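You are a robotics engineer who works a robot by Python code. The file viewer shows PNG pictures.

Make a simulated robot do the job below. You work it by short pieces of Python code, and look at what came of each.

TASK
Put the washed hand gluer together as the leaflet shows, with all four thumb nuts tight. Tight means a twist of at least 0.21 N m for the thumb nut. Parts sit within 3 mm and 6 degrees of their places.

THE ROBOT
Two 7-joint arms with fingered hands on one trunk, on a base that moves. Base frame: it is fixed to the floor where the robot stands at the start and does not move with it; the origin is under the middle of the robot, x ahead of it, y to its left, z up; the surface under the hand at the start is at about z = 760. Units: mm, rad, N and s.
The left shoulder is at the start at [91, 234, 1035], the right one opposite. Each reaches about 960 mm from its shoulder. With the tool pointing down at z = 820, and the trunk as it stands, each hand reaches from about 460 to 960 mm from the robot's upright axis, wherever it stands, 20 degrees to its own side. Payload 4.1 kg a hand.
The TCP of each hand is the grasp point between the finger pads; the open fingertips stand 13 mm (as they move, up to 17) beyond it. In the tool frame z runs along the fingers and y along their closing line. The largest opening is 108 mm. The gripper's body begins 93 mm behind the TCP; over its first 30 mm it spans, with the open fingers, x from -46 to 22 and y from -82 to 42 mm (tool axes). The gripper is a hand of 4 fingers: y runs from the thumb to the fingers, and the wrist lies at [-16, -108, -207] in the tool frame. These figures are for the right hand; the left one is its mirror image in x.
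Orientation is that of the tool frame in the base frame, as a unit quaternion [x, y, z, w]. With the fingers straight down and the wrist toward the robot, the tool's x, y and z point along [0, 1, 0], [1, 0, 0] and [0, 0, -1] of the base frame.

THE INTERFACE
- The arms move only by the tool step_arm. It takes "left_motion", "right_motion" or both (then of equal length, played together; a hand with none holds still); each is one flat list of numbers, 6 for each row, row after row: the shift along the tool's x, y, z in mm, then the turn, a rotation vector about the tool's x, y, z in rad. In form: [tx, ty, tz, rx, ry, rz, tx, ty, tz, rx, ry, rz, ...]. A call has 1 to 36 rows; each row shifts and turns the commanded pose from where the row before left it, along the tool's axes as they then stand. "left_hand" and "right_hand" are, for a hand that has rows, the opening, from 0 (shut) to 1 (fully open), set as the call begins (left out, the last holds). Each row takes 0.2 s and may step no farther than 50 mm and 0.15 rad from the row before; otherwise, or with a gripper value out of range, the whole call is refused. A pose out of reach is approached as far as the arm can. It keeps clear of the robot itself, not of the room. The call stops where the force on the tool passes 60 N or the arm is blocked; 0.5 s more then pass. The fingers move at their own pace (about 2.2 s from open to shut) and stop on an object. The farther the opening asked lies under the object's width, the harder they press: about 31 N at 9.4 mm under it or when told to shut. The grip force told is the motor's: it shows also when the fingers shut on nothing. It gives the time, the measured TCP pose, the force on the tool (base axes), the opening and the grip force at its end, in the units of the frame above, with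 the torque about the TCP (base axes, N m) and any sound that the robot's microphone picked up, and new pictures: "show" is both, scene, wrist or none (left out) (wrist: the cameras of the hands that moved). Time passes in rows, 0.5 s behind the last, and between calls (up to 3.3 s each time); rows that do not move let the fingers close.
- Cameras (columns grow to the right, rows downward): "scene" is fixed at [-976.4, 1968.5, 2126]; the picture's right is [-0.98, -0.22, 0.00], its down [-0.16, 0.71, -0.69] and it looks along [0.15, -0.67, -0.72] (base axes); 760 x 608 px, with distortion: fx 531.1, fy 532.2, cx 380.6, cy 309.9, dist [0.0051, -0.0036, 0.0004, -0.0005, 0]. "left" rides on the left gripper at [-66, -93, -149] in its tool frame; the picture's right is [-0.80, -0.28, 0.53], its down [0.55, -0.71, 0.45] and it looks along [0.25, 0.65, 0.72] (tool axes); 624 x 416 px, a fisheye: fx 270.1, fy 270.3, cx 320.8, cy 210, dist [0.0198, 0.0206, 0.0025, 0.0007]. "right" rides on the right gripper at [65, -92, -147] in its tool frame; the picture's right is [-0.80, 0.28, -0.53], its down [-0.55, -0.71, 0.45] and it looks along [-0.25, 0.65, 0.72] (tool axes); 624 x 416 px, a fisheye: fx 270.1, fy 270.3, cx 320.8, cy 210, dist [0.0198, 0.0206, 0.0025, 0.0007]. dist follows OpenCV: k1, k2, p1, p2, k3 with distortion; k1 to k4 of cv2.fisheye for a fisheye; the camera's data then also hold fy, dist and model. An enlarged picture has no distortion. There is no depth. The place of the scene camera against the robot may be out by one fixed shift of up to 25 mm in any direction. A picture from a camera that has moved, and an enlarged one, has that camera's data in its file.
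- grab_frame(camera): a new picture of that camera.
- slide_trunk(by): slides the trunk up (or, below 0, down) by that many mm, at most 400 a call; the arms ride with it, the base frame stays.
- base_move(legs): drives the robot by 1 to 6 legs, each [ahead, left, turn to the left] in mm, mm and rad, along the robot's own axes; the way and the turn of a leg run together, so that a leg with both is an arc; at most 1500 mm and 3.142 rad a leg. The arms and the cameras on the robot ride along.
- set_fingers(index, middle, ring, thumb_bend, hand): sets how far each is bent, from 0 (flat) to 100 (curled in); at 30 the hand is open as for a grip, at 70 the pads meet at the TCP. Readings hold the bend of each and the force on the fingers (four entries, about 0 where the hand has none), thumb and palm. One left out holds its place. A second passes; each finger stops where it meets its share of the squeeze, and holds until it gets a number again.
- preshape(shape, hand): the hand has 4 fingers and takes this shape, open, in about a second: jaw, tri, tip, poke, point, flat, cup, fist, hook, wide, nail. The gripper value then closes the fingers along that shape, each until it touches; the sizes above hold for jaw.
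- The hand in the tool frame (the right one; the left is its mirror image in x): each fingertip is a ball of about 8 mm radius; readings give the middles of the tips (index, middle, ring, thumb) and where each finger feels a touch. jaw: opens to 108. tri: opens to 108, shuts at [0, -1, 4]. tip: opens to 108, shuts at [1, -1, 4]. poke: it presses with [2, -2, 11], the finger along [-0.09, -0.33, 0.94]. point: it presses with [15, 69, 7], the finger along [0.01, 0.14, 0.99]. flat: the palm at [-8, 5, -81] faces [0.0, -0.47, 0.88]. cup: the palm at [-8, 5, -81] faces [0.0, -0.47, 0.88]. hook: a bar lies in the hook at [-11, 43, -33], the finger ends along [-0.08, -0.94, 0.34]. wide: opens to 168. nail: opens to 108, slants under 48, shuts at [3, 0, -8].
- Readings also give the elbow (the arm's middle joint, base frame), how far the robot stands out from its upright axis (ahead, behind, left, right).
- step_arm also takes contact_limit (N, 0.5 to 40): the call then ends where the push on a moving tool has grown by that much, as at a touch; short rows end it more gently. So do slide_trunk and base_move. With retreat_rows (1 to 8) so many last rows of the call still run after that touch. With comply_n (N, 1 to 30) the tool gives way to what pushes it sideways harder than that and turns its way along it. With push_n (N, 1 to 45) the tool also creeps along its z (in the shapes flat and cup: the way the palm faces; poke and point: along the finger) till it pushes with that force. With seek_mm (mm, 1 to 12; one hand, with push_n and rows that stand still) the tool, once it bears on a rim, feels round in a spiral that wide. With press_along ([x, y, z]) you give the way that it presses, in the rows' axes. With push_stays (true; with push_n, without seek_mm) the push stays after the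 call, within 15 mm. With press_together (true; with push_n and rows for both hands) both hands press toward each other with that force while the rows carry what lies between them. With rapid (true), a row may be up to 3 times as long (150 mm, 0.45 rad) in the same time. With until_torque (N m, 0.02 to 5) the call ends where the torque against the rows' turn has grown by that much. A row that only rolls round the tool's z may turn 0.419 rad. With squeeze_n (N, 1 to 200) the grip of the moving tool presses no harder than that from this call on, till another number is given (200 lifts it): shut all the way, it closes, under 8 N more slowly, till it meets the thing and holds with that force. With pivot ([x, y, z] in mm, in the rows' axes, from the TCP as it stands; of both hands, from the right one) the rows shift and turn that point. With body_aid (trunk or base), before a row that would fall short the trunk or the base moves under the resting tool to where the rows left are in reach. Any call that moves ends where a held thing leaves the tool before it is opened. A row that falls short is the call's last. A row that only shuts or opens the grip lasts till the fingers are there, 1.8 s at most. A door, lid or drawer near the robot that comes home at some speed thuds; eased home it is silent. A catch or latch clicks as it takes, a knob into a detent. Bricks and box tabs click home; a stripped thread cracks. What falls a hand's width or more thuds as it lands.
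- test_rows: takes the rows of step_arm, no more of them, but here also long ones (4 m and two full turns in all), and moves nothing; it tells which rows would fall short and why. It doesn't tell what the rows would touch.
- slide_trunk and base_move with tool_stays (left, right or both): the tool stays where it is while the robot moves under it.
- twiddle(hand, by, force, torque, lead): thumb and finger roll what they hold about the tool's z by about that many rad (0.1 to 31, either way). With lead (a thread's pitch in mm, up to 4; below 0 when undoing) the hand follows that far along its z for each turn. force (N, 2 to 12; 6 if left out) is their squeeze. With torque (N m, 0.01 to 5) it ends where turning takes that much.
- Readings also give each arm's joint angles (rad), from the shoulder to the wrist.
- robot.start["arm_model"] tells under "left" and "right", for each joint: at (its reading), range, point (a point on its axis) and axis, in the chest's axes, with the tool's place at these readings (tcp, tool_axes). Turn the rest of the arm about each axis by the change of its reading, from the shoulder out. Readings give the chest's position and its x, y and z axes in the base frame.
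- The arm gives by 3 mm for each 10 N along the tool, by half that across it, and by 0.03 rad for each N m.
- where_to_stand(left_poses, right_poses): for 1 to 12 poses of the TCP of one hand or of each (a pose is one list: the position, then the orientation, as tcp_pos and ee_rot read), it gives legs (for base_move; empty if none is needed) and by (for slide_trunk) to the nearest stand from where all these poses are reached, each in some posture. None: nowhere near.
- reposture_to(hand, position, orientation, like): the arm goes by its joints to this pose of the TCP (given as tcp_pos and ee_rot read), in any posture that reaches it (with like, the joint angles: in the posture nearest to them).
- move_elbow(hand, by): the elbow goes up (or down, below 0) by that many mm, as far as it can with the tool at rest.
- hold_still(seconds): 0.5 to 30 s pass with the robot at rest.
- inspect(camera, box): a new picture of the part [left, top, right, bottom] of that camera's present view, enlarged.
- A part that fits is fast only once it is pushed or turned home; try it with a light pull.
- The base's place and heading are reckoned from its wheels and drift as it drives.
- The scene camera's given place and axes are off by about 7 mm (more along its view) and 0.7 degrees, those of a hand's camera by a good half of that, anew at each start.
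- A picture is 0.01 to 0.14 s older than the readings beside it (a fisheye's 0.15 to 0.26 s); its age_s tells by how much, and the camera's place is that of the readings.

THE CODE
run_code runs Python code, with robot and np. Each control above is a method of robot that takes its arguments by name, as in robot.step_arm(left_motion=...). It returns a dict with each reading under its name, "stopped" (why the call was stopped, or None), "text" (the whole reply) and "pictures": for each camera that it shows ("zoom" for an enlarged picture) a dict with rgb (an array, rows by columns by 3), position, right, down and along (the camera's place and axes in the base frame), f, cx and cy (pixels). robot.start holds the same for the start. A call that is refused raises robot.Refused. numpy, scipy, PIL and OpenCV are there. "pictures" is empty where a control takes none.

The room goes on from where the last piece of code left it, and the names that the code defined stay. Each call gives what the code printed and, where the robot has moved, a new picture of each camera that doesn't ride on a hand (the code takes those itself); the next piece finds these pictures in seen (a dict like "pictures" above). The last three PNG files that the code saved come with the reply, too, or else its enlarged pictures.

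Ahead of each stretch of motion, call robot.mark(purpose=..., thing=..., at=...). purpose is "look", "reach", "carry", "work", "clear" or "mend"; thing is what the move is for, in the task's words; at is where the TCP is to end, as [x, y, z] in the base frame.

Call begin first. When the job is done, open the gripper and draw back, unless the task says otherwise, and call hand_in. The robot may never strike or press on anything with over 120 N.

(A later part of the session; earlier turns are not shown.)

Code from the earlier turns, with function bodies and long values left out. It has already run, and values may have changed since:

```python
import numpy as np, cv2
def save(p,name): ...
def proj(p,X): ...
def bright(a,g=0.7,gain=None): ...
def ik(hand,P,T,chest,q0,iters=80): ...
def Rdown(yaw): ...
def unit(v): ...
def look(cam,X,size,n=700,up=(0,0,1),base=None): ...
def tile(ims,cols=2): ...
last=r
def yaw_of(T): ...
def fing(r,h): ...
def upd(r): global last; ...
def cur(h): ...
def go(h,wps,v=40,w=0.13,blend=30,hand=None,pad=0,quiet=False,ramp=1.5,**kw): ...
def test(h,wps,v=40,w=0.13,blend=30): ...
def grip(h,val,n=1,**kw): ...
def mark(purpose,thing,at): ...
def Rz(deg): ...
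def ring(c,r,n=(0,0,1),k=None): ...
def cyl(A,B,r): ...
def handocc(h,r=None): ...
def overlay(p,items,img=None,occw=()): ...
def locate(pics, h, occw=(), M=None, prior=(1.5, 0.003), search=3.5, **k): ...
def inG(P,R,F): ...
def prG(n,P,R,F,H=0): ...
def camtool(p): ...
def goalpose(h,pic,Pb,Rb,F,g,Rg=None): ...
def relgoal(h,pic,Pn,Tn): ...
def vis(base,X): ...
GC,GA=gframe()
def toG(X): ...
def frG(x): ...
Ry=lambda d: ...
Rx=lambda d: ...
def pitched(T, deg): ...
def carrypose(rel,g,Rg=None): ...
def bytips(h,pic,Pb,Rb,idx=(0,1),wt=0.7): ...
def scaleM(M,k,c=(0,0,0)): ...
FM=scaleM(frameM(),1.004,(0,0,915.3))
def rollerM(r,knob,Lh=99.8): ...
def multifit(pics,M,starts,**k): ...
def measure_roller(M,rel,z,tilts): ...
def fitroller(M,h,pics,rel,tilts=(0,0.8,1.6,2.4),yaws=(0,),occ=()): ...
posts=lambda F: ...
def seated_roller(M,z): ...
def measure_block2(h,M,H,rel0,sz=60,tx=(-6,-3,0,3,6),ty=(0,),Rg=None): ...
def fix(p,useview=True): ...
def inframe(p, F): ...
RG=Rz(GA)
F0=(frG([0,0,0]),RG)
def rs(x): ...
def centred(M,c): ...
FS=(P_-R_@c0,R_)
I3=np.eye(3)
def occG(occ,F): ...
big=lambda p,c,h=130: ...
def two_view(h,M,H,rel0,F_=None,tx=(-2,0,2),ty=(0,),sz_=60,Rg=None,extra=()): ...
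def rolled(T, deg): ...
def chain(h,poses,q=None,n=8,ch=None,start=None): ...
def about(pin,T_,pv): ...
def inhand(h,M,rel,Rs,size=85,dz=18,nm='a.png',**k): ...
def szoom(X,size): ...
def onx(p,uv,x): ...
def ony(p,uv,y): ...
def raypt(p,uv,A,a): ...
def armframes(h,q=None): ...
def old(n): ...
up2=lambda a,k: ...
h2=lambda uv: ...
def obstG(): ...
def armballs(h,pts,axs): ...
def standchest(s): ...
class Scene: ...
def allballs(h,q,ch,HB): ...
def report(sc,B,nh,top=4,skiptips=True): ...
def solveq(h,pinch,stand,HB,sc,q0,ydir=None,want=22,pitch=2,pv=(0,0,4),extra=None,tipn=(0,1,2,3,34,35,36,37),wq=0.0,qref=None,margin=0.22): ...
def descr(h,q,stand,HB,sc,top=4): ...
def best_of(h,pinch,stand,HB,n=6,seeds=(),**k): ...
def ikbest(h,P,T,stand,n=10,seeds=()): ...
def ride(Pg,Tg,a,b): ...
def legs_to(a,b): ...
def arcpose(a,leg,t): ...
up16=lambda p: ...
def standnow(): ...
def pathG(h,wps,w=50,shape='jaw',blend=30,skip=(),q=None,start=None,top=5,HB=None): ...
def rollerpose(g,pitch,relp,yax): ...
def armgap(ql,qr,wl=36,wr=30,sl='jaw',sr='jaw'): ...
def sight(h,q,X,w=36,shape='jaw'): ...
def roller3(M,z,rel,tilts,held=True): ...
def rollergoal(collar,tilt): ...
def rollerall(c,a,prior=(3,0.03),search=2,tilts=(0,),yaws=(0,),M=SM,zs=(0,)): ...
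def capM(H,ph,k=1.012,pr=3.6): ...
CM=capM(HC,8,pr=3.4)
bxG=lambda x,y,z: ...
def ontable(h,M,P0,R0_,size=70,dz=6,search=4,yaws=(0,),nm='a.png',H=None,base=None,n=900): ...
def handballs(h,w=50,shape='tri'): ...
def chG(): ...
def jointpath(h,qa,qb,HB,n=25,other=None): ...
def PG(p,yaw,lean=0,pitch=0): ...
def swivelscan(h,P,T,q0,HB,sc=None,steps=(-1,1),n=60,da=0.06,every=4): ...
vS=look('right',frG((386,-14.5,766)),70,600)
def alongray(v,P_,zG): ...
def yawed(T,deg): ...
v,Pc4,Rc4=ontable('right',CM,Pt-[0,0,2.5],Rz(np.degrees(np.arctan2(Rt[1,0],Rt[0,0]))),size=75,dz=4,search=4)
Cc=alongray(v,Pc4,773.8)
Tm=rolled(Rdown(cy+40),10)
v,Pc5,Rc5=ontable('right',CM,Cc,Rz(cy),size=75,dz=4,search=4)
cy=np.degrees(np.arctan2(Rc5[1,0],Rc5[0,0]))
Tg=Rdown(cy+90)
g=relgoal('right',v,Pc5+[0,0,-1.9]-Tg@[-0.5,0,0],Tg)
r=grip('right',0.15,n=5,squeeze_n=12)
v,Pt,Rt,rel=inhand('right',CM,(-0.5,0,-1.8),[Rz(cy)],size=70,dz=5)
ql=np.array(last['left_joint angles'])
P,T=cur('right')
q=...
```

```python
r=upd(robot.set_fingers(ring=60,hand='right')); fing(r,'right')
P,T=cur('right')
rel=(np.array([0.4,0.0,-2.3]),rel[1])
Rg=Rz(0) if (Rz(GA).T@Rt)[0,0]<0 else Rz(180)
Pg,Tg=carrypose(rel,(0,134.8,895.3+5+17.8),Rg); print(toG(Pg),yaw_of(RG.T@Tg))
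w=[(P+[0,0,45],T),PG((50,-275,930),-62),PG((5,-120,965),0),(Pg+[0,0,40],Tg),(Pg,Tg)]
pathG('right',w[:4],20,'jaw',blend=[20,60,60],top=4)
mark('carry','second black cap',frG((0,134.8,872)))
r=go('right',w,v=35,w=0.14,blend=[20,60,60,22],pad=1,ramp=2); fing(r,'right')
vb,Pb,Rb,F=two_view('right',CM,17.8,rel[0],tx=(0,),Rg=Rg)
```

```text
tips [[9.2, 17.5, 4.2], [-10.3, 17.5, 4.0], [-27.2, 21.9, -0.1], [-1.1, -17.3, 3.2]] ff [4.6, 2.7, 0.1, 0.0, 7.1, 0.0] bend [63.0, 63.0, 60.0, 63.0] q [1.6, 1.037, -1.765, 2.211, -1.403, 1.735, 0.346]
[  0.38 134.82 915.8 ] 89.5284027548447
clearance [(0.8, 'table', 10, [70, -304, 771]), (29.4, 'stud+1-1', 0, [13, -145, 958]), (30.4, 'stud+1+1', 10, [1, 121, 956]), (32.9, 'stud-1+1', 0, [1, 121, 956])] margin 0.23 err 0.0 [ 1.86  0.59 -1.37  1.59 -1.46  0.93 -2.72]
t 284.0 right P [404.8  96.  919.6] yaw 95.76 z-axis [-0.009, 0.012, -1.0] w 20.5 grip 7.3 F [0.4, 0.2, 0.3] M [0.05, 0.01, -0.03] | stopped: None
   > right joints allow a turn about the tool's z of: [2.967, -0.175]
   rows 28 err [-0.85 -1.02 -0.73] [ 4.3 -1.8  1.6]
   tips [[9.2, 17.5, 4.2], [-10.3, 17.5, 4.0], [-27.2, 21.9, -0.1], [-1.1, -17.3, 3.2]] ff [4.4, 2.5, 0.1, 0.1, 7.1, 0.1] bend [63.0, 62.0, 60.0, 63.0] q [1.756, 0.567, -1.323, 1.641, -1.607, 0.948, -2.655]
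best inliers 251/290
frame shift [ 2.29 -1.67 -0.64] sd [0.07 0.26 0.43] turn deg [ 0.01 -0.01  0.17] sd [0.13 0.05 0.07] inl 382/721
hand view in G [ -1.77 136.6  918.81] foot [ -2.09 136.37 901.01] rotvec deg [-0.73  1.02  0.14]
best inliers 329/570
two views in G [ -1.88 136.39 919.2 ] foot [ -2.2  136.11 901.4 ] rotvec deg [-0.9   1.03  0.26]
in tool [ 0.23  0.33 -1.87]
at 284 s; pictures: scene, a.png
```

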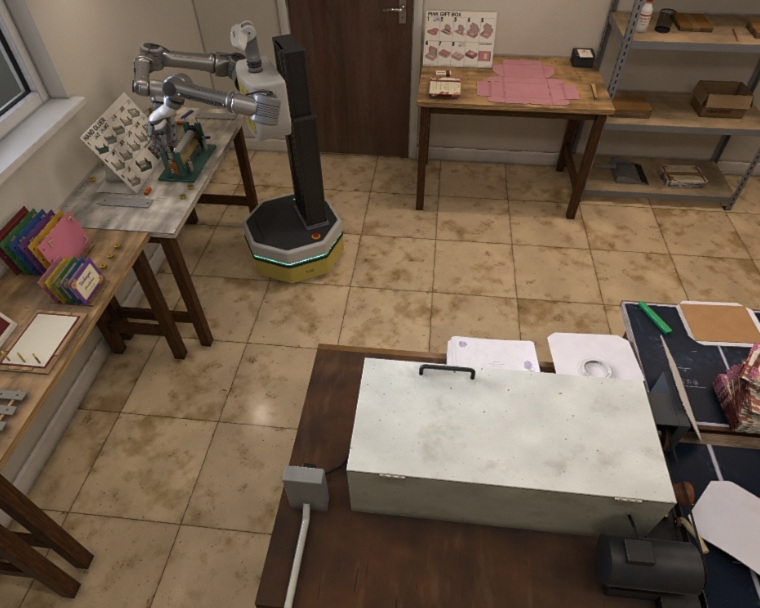

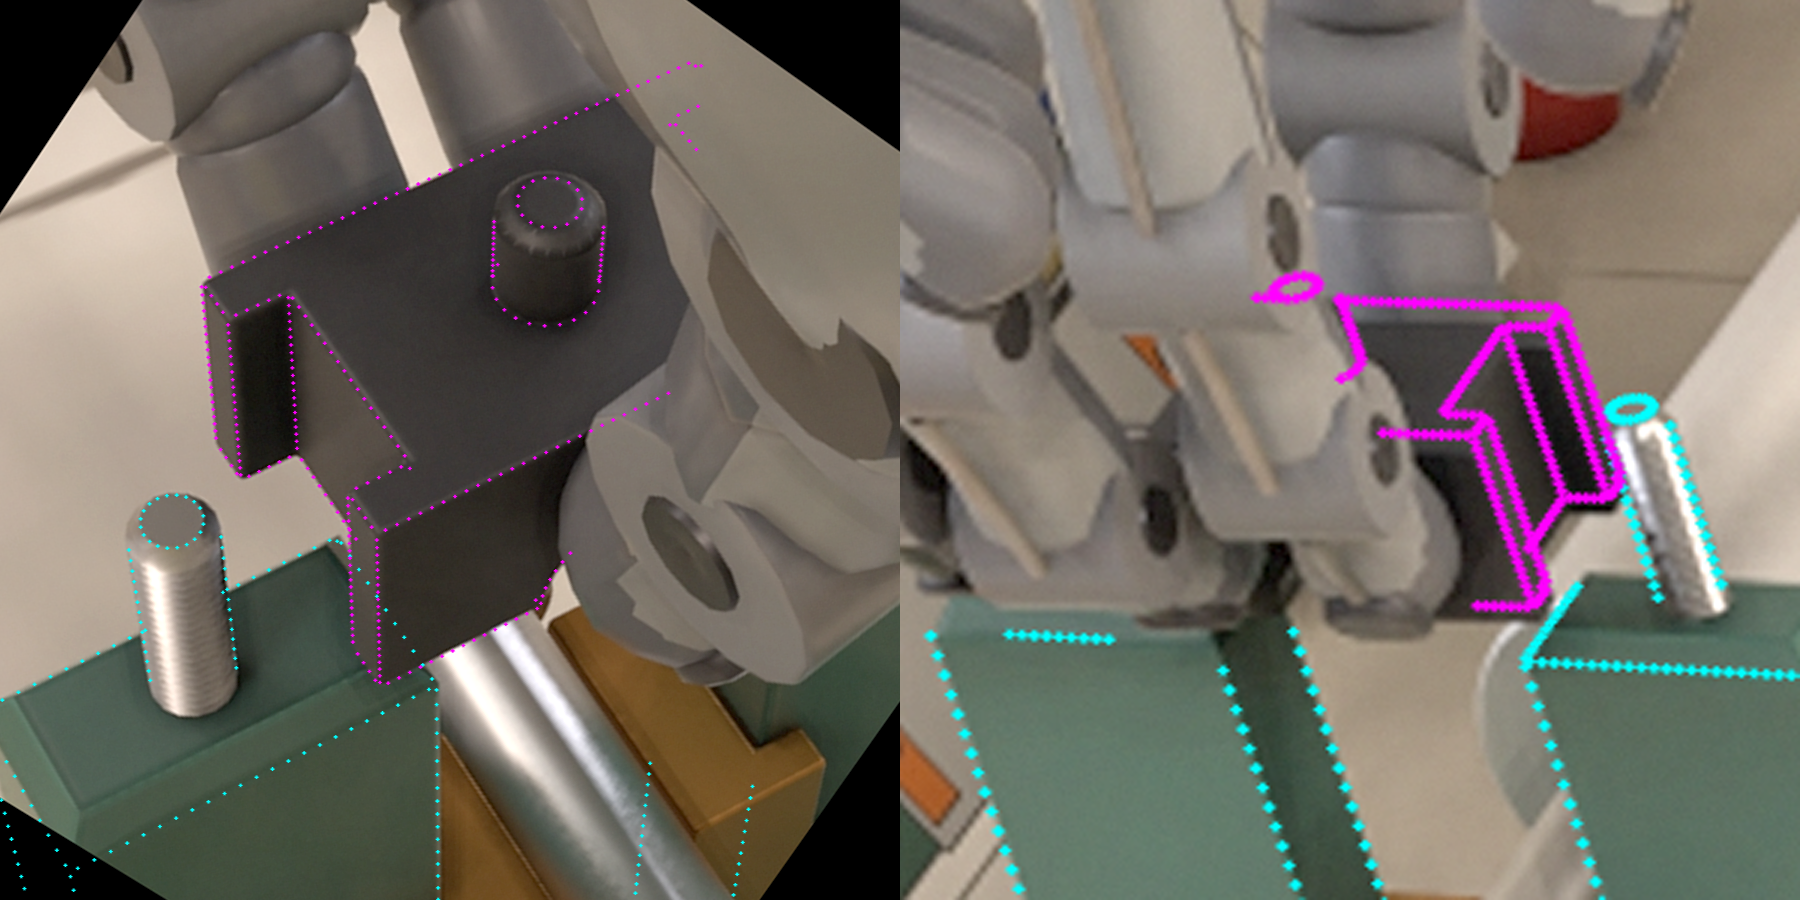

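```python
p1,r1=inG(Pb,Rb,F); vbG=inframe(vb,F)
vl=look('left',frG((0,135,900)),90,900); vlw=look('left',frG((-10,120,850)),200,900)
Fl2=locate([vlw,vl],'left',occw=handocc('right')+[cyl(Pb-Rb[:,0]*18-[0,0,9],Pb+Rb[:,0]*18-[0,0,9],13)])
vlG=inframe(vl,Fl2); oc=occG(handocc('right'),F0)+posts((np.zeros(3),I3))
d=unit(p1-vbG['position'])
sG=inframe(szoom(frG(p1-[0,0,9]),120),FS)
for pics in ([vbG,vlG],[vbG,sG],[vbG,vlG,sG]):
    p2,r2=multifit(pics,CM,[(p1+d*t,r1) for t in (0,1,2,3,4)],prior=(2,0.03),search=0,occw=oc); prG('fit',frG(p2),RG@r2,F0,17.8)
c=proj(sG,p2-[0,0,9])[0]
save(tile([overlay(vlG,[(FM,np.zeros(3),I3),(CM,p2,r2)],occw=oc[:-4]),big(overlay(sG,[(FM,np.zeros(3),I3),(CM,p2,r2)],occw=oc[:-4]),c,150)]),'a.png')
```

```text
frame shift [ 1.33 -2.21  2.22] sd [0.25 0.14 0.3 ] turn deg [ 0.26  0.01 -0.  ] sd [0.04 0.05 0.04] inl 485/903
best inliers 549/707
fit in G [ -1.71 136.91 918.3 ] foot [ -2.08 136.68 900.51] rotvec deg [-0.72  1.19  0.58]
best inliers 327/570
fit in G [ -1.87 136.39 919.2 ] foot [ -2.2  136.11 901.4 ] rotvec deg [-0.88  1.06  0.26]
best inliers 579/951
fit in G [ -1.74 136.91 918.26] foot [ -2.12 136.69 900.47] rotvec deg [-0.72  1.21  0.64]
at 284 s; pictures: a.png
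```

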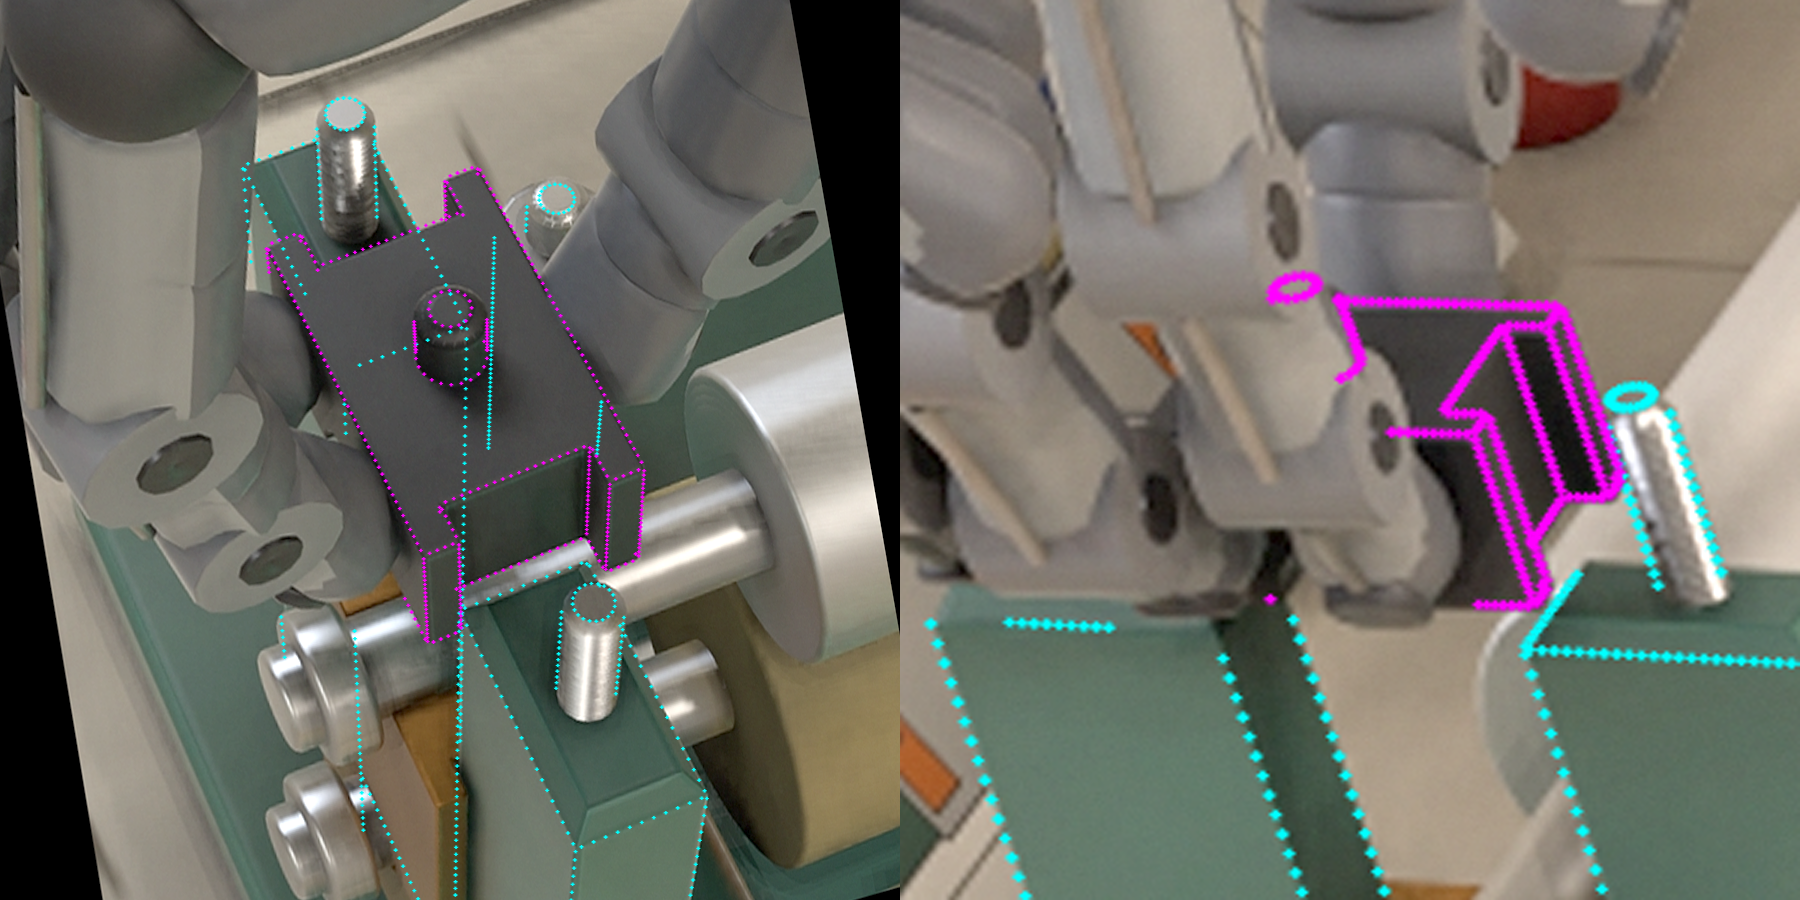

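```python
Pb,Rb=F[0]+F[1]@p2,F[1]@r2
Pc_,Tc_=camtool(vb); rel=(Tc_.T@(Pb-Pc_),Tc_.T@Rb); print(rel[0])
g=goalpose('right',vb,Pb,Rb,F,(0,134.8,897+17.8),Rg)
r=go('right',[g],v=4,ramp=1,pad=1)
def three(M,H,rel,Rg,h='right',o='left',Fo=None,sz=60):
    P,T=cur(h); vb=look(h,P+T@(rel[0]+[(-6 if h=='left' else 6),0,H/2+3]),sz,900); vw=look(h,P+T@[(-15 if h=='left' else 15),-10,65],140,900); P,T=camtool(vb)
    Pb,Rb=P+T@rel[0],T@rel[1]
    F=locate([vw,vb],h,occw=[cyl(Pb-Rb[:,0]*18-[0,0,z],Pb+Rb[:,0]*18-[0,0,z],13) for z in np.arange(8,H,12)])
    p0,r0=inG(Pb,Rb,F); vbG=inframe(vb,F); vlG=inframe(look(o,frG(p0-[0,0,15]),90,900),Fo); oc=occG(handocc(h),F0)+posts((np.zeros(3),I3)); d=unit(p0-vbG['position'])
    p2,r2=multifit([vbG,vlG],M,[(p0+d*t,r0) for t in (-2,-1,0,1,2)],prior=(2,0.03),search=0,occw=oc); prG('fit',frG(p2),RG@r2,F0,H)
    save(tile([overlay(x,[(FM,np.zeros(3),I3),(M,p2,r2)],occw=oc[:-4]) for x in (vbG,vlG)]),'a.png')
    return vb,F[0]+F[1]@p2,F[1]@r2,F
vb,Pb,Rb,F=three(CM,17.8,rel,Rg,Fo=Fl2)
```

```text
[ 0.09  0.84 -0.93]
t 284.9 right P [408.   92.9 916.9] yaw 95.31 z-axis [0.009, 0.02, -1.0] w 20.5 grip 6.9 F [-0.4, 0.1, -0.7] M [0.03, 0.01, 0.01] | stopped: None
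   > right joints allow a turn about the tool's z of: [6.283, -0.175]
   rows 4 err [ 1.22 -1.21  0.77] [-6.   2.2  3. ]
frame shift [ 2.7  -1.77 -2.19] sd [0.07 0.24 0.37] turn deg [-0.04 -0.27  0.2 ] sd [0.13 0.05 0.07] inl 379/740
best inliers 551/719
fit in G [ -0.84 133.63 914.98] foot [ -1.03 133.56 897.18] rotvec deg [-0.2   0.61  0.09]
at 285 s; pictures: scene, a.png
```

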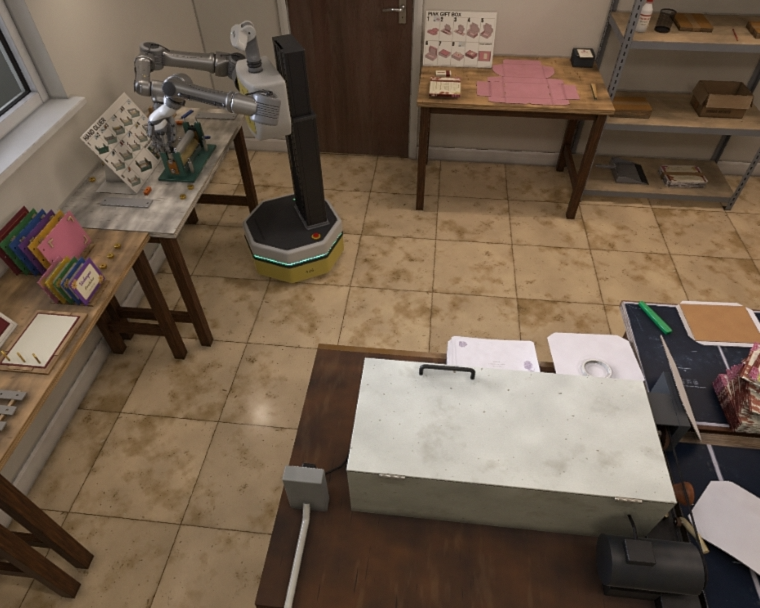

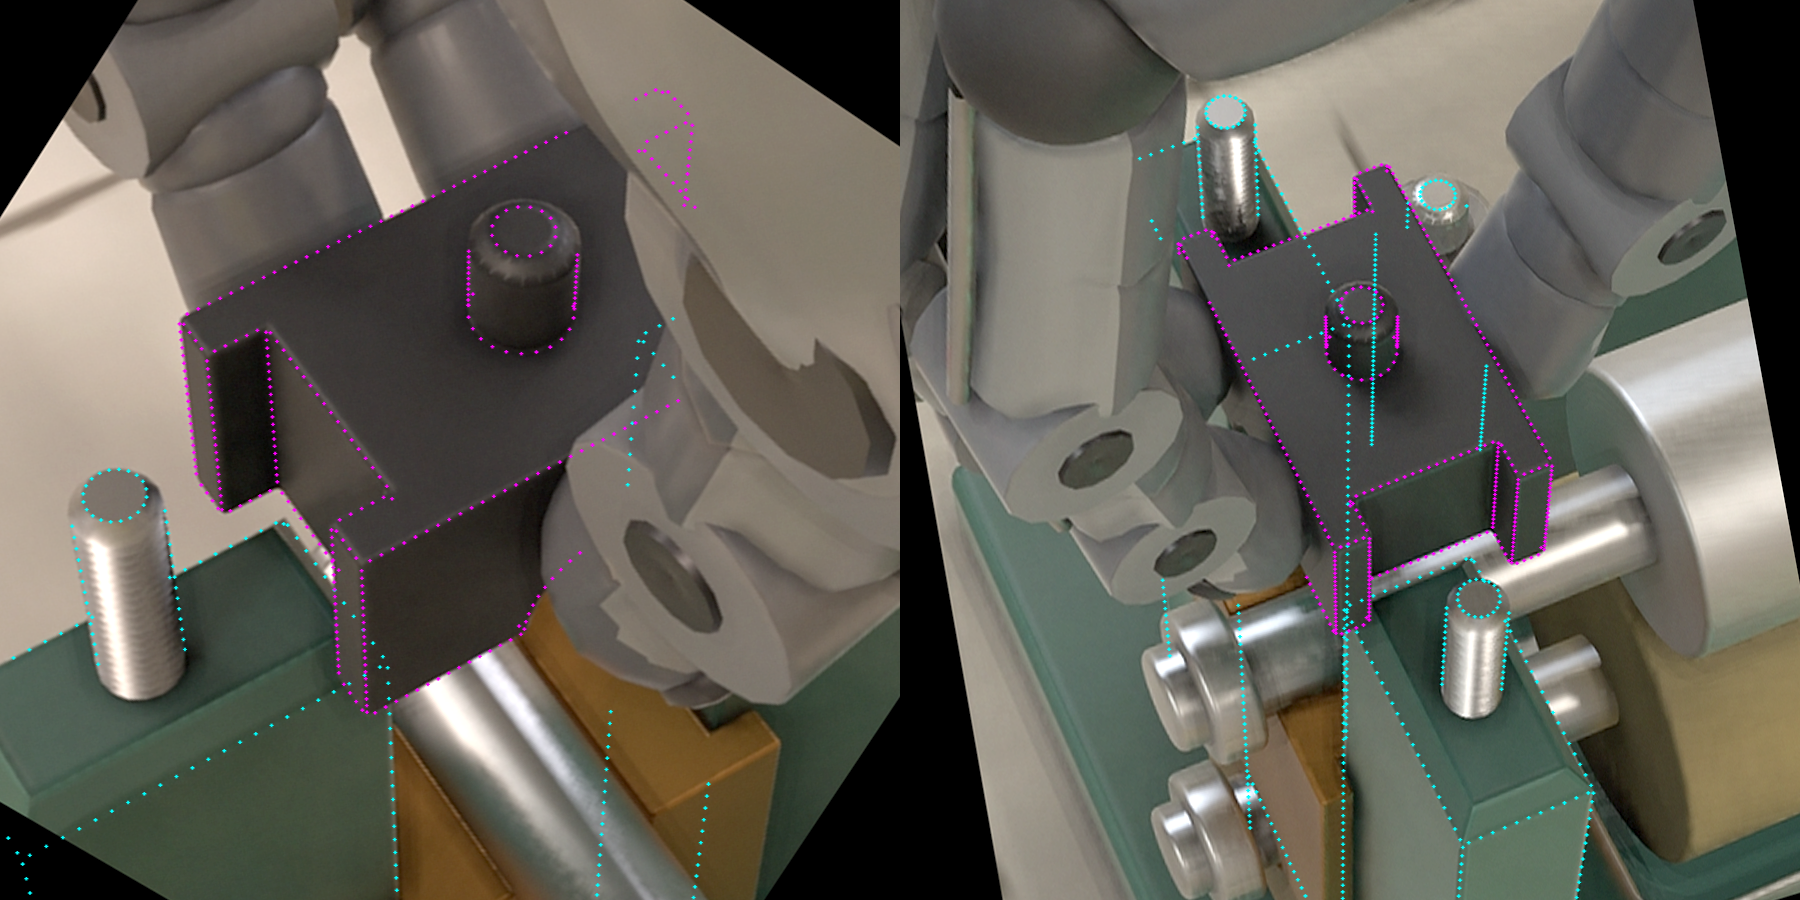

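```python
P,T=cur('right'); d=RG@np.array([0.7,0.9,0])
r=go('right',[(P+d-[0,0,2],T),(P+d-[0,0,34.5],T)],v=4,blend=1,ramp=1,contact_limit=5,pad=1); fing(r,'right')
vl=look('left',frG((0,135,872)),90,900); vlG=inframe(vl,Fl2)
P1,T1=cur('right'); p0=np.array([0,134.8,915+P1[2]-P[2]])
p2,r2=multifit([vlG],CM,[(p0+[0,0,t],Rg) for t in (-1,0,1,2)],prior=(0.5,0.02),search=0,occw=occG(handocc('right'),F0)+posts((np.zeros(3),I3))); prG('fit',frG(p2),RG@r2,F0,17.8)
save(overlay(vlG,[(FM,np.zeros(3),I3),(CM,p2,r2)]),'a.png')
```

```text
t 287.3 right P [408.   96.8 883.5] yaw 95.31 z-axis [0.009, 0.02, -1.0] w 20.5 grip 7.2 F [0.7, -0.7, -0.2] M [0.0, 0.01, -0.03] | stopped: None
   > right joints allow a turn about the tool's z of: [6.283, -0.175]
   rows 11 err [-0.59  2.93  1.1 ] [0. 0. 0.]
   tips [[9.2, 17.5, 4.2], [-10.3, 17.5, 4.0], [-27.2, 21.9, -0.1], [-1.1, -17.3, 3.2]] ff [4.4, 2.5, 0.1, 0.0, 7.3, 0.1] bend [63.0, 63.0, 60.0, 63.0] q [1.719, 0.555, -1.363, 1.672, -1.705, 0.906, -2.595]
best inliers 157/213
fit in G [ -0.6  134.46 883.21] foot [ -0.71 134.44 865.41] rotvec deg [-0.06  0.36  0.53]
at 287 s; pictures: scene, a.png
```

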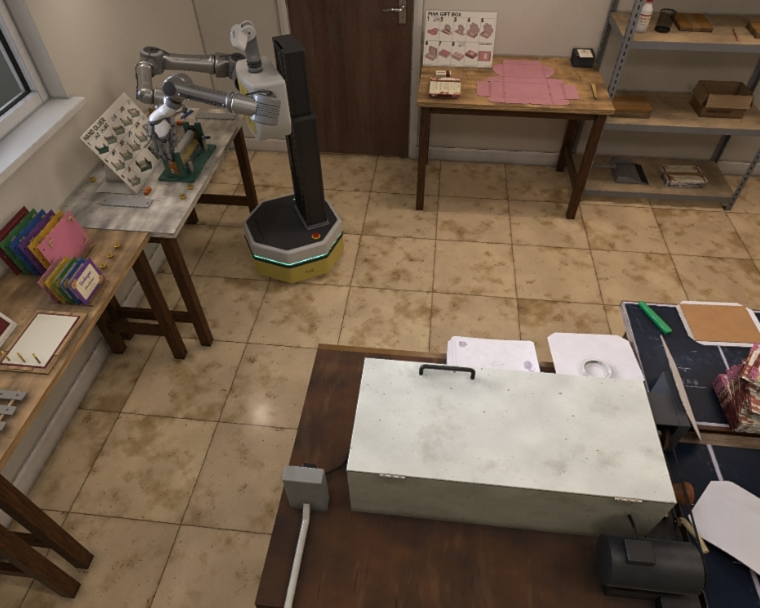

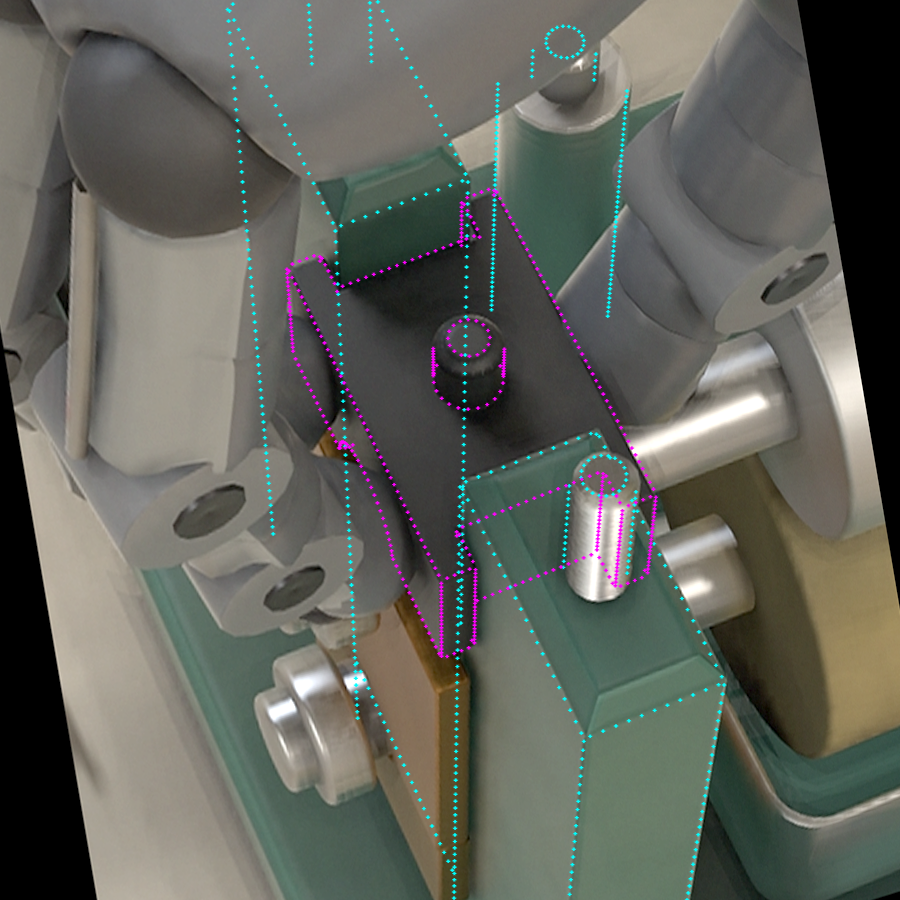

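```python
P,T=cur('right'); mark('clear','second black cap',P+[0,0,70])
r=grip('right',0.28,n=2)
vl=look('left',frG((0,135,865)),90,800); vr=look('right',frG((0,135,865)),90,800); save(tile([bright(vl),bright(vr)]),'a.png')
HBs=handballs('right',36,'tip'); sc=Scene(('spring1',))
for yaw in (0,-15,-30,-45,-60):
    for lean in (8,14,20):
        T_=pitched(rolled(Rdown(yaw),lean),0); P_=np.array([154,-186.7,772])-T_@[0,0,3.6]
        q=ik('right',P_,T_,chG(),np.array([1.7,1.0,-1.7,2.0,-1.4,1.3,-1.0]),iters=40)[0]
        B=allballs('right',q,chG(),HBs)[2]; print(yaw,lean,[x for x in report(sc,B,len(HBs),5) if x[1] not in('table',)][:3])
```

```text
t 288.7 right P [408.4  96.  882.3] yaw 95.31 z-axis [0.009, 0.02, -1.0] w 30.1 grip 0.0 F [0.5, 0.0, -0.9] M [-0.03, 0.02, -0.01] | stopped: None
   > right joints allow a turn about the tool's z of: [6.283, -0.175]
   tips [[8.7, 21.2, 4.6], [-9.5, 23.1, 3.8], [-27.1, 24.0, 0.5], [-1.2, -22.9, 2.6]] ff [0.1, 0.0, 0.1, 0.1, 0.0, 0.1] bend [59.0, 59.0, 58.0, 59.0] q [1.719, 0.555, -1.361, 1.672, -1.703, 0.908, -2.595]
0 8 [(4.7, 'leaflet', 9), (17.8, 'post+1-1', 57), (18.8, 'stud+1-1', 57)]
0 14 [(-3.0, 'leaflet', 9), (9.9, 'stud+1-1', 55), (13.2, 'post+1-1', 54)]
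0 20 [(-6.5, 'leaflet', 8), (3.0, 'stud+1-1', 55), (7.1, 'post+1-1', 54)]
-15 8 [(9.8, 'leaflet', 49), (13.6, 'stud+1-1', 55), (16.3, 'post+1-1', 54)]
-15 14 [(0.2, 'leaflet', 49), (13.3, 'stud+1-1', 55), (15.2, 'post+1-1', 54)]
-15 20 [(-8.5, 'leaflet', 49), (16.3, 'stud+1-1', 55), (17.1, 'post+1-1', 54)]
-30 8 [(15.4, 'leaflet', 49), (18.0, 'foot', 34), (19.3, 'post+1-1', 54)]
-30 14 [(5.1, 'leaflet', 49), (18.1, 'foot', 34), (25.5, 'post+1-1', 54)]
-30 20 [(-5.0, 'leaflet', 49), (18.2, 'foot', 34), (30.8, 'rail1', 6)]
-45 8 [(11.3, 'leaflet', 34), (12.4, 'foot', 34), (29.7, 'post+1-1', 54)]
-45 14 [(9.8, 'leaflet', 50), (12.5, 'foot', 34), (34.4, 'rail1', 6)]
-45 20 [(-1.3, 'leaflet', 50), (12.6, 'foot', 34), (26.9, 'prop', 'arm2')]
-60 8 [(5.1, 'leaflet', 34), (8.4, 'foot', 34), (34.4, 'prop', 'arm2')]
-60 14 [(4.3, 'leaflet', 57), (8.5, 'foot', 34), (14.3, 'prop', 'arm2')]
-60 20 [(-11.7, 'leaflet', 57), (-5.4, 'prop', 'arm2'), (8.7, 'foot', 34)]
at 289 s; pictures: scene, a.png
```

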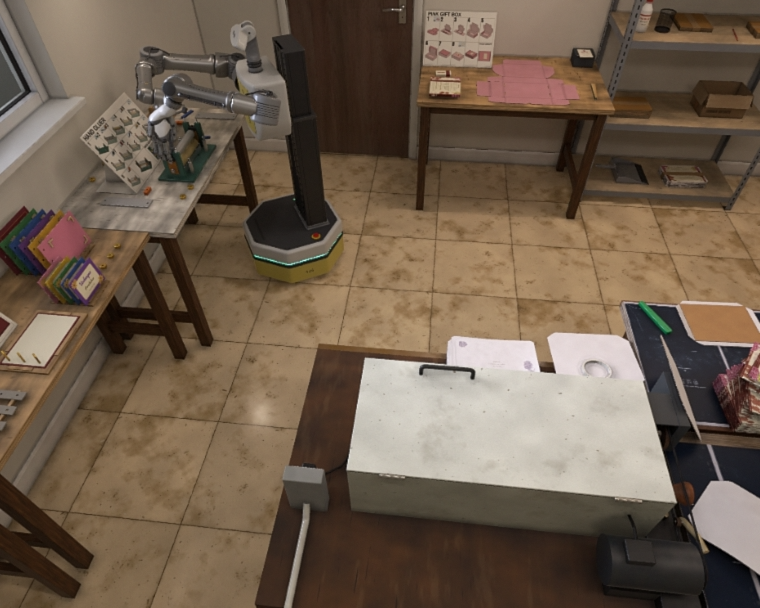

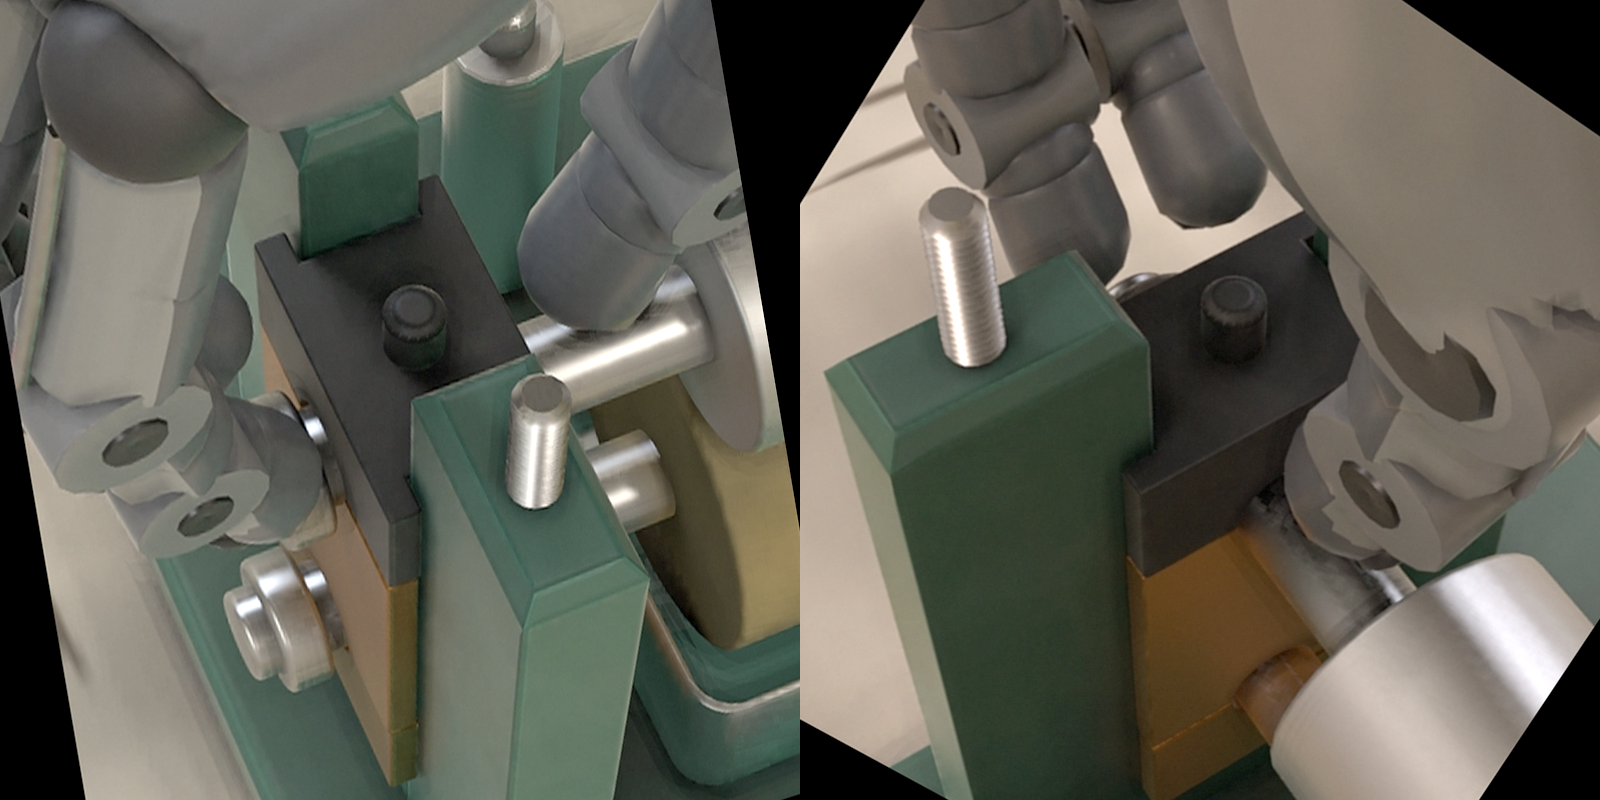

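```python
def tubeM(R,r,H,ch=0.5):
    s=cyl((0,0,-H+ch),(0,0,-ch),R)
    return dict(e=np.vstack([ring((0,0,0),r,k=30),ring((0,0,-ch/2),R-ch/4,k=60),ring((0,0,-H+ch/2),R-ch/4,k=60)]),occ=[s],sil=[s],step=0.6)
print({k:(v if k not in('e','occ','sil') else len(v)) for k,v in CM.items()})
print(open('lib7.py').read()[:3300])
for H in (18.5,20,21,22):
    M=tubeM(8.75,3.8,H); P_,R_=multifit(vS,M,[(frG((386,-14.5,757+H)),np.eye(3))],prior=(2,0.003),search=5,depth=2); print(H,toG(P_))
save(overlay(vS,[(tubeM(8.75,3.8,21),P_,R_)]),'a.png')
```

```text
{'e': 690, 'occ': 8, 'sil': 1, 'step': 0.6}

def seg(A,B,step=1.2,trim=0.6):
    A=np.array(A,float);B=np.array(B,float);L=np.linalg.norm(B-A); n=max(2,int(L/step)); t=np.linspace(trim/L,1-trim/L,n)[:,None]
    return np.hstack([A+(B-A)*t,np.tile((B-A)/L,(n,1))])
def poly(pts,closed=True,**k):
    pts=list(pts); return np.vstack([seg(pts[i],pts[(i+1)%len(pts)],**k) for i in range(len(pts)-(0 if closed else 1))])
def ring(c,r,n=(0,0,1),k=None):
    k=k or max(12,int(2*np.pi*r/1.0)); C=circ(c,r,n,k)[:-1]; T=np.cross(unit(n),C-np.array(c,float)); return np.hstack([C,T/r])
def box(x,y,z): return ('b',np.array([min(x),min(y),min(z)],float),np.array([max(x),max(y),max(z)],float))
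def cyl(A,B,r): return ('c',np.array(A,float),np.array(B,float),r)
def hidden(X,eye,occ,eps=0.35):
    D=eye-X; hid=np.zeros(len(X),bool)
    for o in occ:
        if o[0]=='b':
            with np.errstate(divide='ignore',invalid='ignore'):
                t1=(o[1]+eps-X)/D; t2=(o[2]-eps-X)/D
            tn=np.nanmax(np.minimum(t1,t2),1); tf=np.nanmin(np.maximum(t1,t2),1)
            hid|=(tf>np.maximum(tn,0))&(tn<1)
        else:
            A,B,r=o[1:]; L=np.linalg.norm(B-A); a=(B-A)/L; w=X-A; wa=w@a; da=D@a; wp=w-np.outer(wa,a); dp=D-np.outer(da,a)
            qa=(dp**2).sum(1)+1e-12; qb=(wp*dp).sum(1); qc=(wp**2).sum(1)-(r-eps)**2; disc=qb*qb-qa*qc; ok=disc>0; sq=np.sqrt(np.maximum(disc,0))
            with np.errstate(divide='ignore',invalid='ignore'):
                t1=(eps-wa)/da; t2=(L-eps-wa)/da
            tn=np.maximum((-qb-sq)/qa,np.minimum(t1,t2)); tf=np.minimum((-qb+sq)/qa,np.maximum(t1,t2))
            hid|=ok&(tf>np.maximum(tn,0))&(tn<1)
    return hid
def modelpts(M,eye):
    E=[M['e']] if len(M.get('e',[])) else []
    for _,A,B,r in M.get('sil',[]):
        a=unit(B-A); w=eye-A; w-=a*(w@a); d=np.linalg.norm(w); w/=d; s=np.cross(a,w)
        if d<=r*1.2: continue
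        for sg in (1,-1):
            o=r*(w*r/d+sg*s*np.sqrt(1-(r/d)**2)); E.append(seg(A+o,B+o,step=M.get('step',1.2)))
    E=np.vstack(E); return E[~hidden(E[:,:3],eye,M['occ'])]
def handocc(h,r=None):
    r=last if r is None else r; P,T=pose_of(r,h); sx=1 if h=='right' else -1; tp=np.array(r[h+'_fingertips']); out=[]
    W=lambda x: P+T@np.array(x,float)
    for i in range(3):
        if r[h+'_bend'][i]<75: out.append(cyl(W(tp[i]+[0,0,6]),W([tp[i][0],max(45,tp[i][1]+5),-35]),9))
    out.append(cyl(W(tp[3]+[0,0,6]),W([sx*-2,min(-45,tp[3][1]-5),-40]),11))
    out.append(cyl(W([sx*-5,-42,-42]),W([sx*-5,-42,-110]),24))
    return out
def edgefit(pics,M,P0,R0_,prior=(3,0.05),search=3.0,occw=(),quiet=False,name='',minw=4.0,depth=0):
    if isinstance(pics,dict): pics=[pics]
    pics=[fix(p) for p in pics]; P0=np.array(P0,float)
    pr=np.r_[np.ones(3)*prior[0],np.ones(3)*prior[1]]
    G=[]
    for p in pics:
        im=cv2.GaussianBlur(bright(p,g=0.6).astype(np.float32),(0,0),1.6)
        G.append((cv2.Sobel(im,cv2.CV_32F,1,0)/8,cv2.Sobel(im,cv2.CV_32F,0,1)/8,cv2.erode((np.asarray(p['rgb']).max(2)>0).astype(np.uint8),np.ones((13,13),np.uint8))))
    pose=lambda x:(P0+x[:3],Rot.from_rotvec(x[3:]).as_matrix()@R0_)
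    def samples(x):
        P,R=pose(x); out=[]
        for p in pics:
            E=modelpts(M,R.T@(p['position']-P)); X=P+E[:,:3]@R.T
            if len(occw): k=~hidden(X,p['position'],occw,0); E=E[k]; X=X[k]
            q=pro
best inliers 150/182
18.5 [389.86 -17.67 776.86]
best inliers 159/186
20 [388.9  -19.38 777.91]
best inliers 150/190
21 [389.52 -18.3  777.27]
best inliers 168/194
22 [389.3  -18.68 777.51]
at 289 s; pictures: a.png
```

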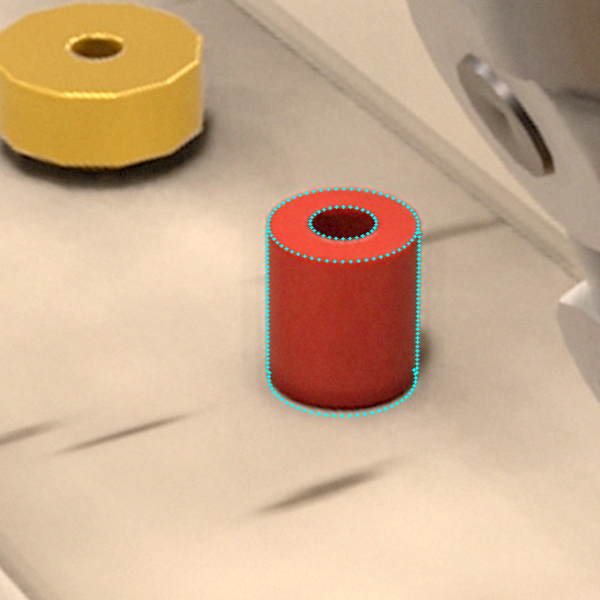

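```python
HS=20.2; SPM=tubeM(8.8,3.85,HS)
P,T=cur('right')
w=[(P+[0,0,72],T),PG((35,-40,962),25,4),PG((105,-195,935),-22,8),PG((140,-200,850),-30,8)]
pathG('right',w[1:],30,'jaw',blend=50,top=4,start=w[0])
print(report(Scene(('spring1',)),allballs('right',ik('right',np.array([140,-200,850.]),RG.T@w[-1][1],chG(),np.array([1.7,1.0,-1.7,2.0,-1.4,1.3,-1.0]))[0],chG(),handballs('right',108,'tip'))[2],59,4))
test('right',w,blend=[25,60,50])
```

```text
clearance [(23.8, 'stud+1+1', 10, [8, 108, 952]), (24.7, 'stud+1-1', 30, [73, -123, 948]), (31.9, 'stud-1+1', 0, [5, 121, 951]), (38.7, 'post+1-1', 30, [82, -143, 944])] margin 0.32 err 0.0 [ 2.03  0.91 -1.94  2.06 -1.55  1.59 -0.73]
[(31.2, 'post+1-1', 40), (42.6, 'stud+1-1', 40), (50.4, 'knob', 34), (53.3, 'leaflet', 7)]
every row is in reach
right fingertips at the last pose, as now bent (base frame): [[605.0, -223.0, 848.0], [598.0, -241.0, 851.0], [593.0, -256.0, 857.0], [560.0, -214.0, 851.0]]
at 289 s; pictures: scene
```

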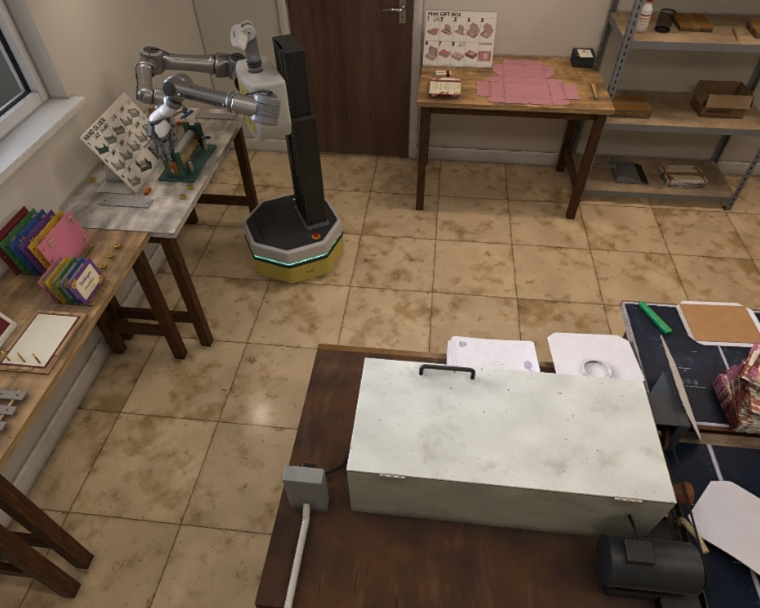

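```python
mark('reach','red spring',frG((154,-186.7,776)))
r=go('right',w,blend=[25,60,50],w=0.14)
r=upd(robot.preshape(shape='tip',hand='right'))
Ps=frG((154,-186.7,757+HS)); v,Ps1,_=ontable('right',SPM,Ps,np.eye(3),size=70,dz=8,search=6)
print(toG(alongray(v,Ps1,777)))
HB2=handballs('right',24,'tip')
for yaw in (65,75,90):
    for lean in (8,11):
        T_=rolled(Rdown(yaw),lean); P_=np.array([0,134.8,889.5])-T_@[0,0,3.6]; B=HB2.copy(); B[:,:3]=P_+HB2[:,:3]@T_.T
        print(yaw,lean,report(Scene(),B,len(HB2),4))
```

```text
t 293.2 right P [ 580.3 -221.7  854.9] yaw -24.00 z-axis [-0.055, -0.124, -0.991] w 30.4 grip 0.0 F [-0.5, 0.4, 0.1] M [-0.01, -0.01, -0.02] | stopped: None
   > right joints allow a turn about the tool's z of: [4.363, -1.745]
   rows 20 err [ 0.05 -0.75  0.37] [ 3.4 -1.2 -2.3]
best inliers 163/187
found [ 594.06 -207.04  784.69] G [ 155.3 -187.6  780.2] shift [ 1.35 -0.8   2.95] yaw -0.00 in tool [28.5   7.38 67.89] pic-read [-0.7 -0.2  0.6]
[ 156.08 -189.22  777.  ]
65 8 [(4.3, 'post+1+1', 0), (5.7, 'stud+1+1', 28), (5.7, 'post-1+1', 34), (13.4, 'steel', 34)]
65 11 [(4.2, 'post+1+1', 0), (5.7, 'post-1+1', 34), (7.1, 'stud+1+1', 28), (13.5, 'steel', 34)]
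75 8 [(5.9, 'stud+1+1', 29), (7.2, 'post+1+1', 0), (8.5, 'post-1+1', 34), (12.8, 'steel', 34)]
75 11 [(7.1, 'post+1+1', 0), (7.6, 'stud+1+1', 28), (8.5, 'post-1+1', 34), (12.9, 'steel', 34)]
90 8 [(5.9, 'stud+1+1', 29), (9.4, 'post+1+1', 34), (11.6, 'post-1+1', 0), (12.7, 'steel', 34)]
90 11 [(7.7, 'stud+1+1', 29), (9.4, 'post+1+1', 34), (11.6, 'post-1+1', 0), (12.8, 'steel', 34)]
at 294 s; pictures: scene, a.png
```

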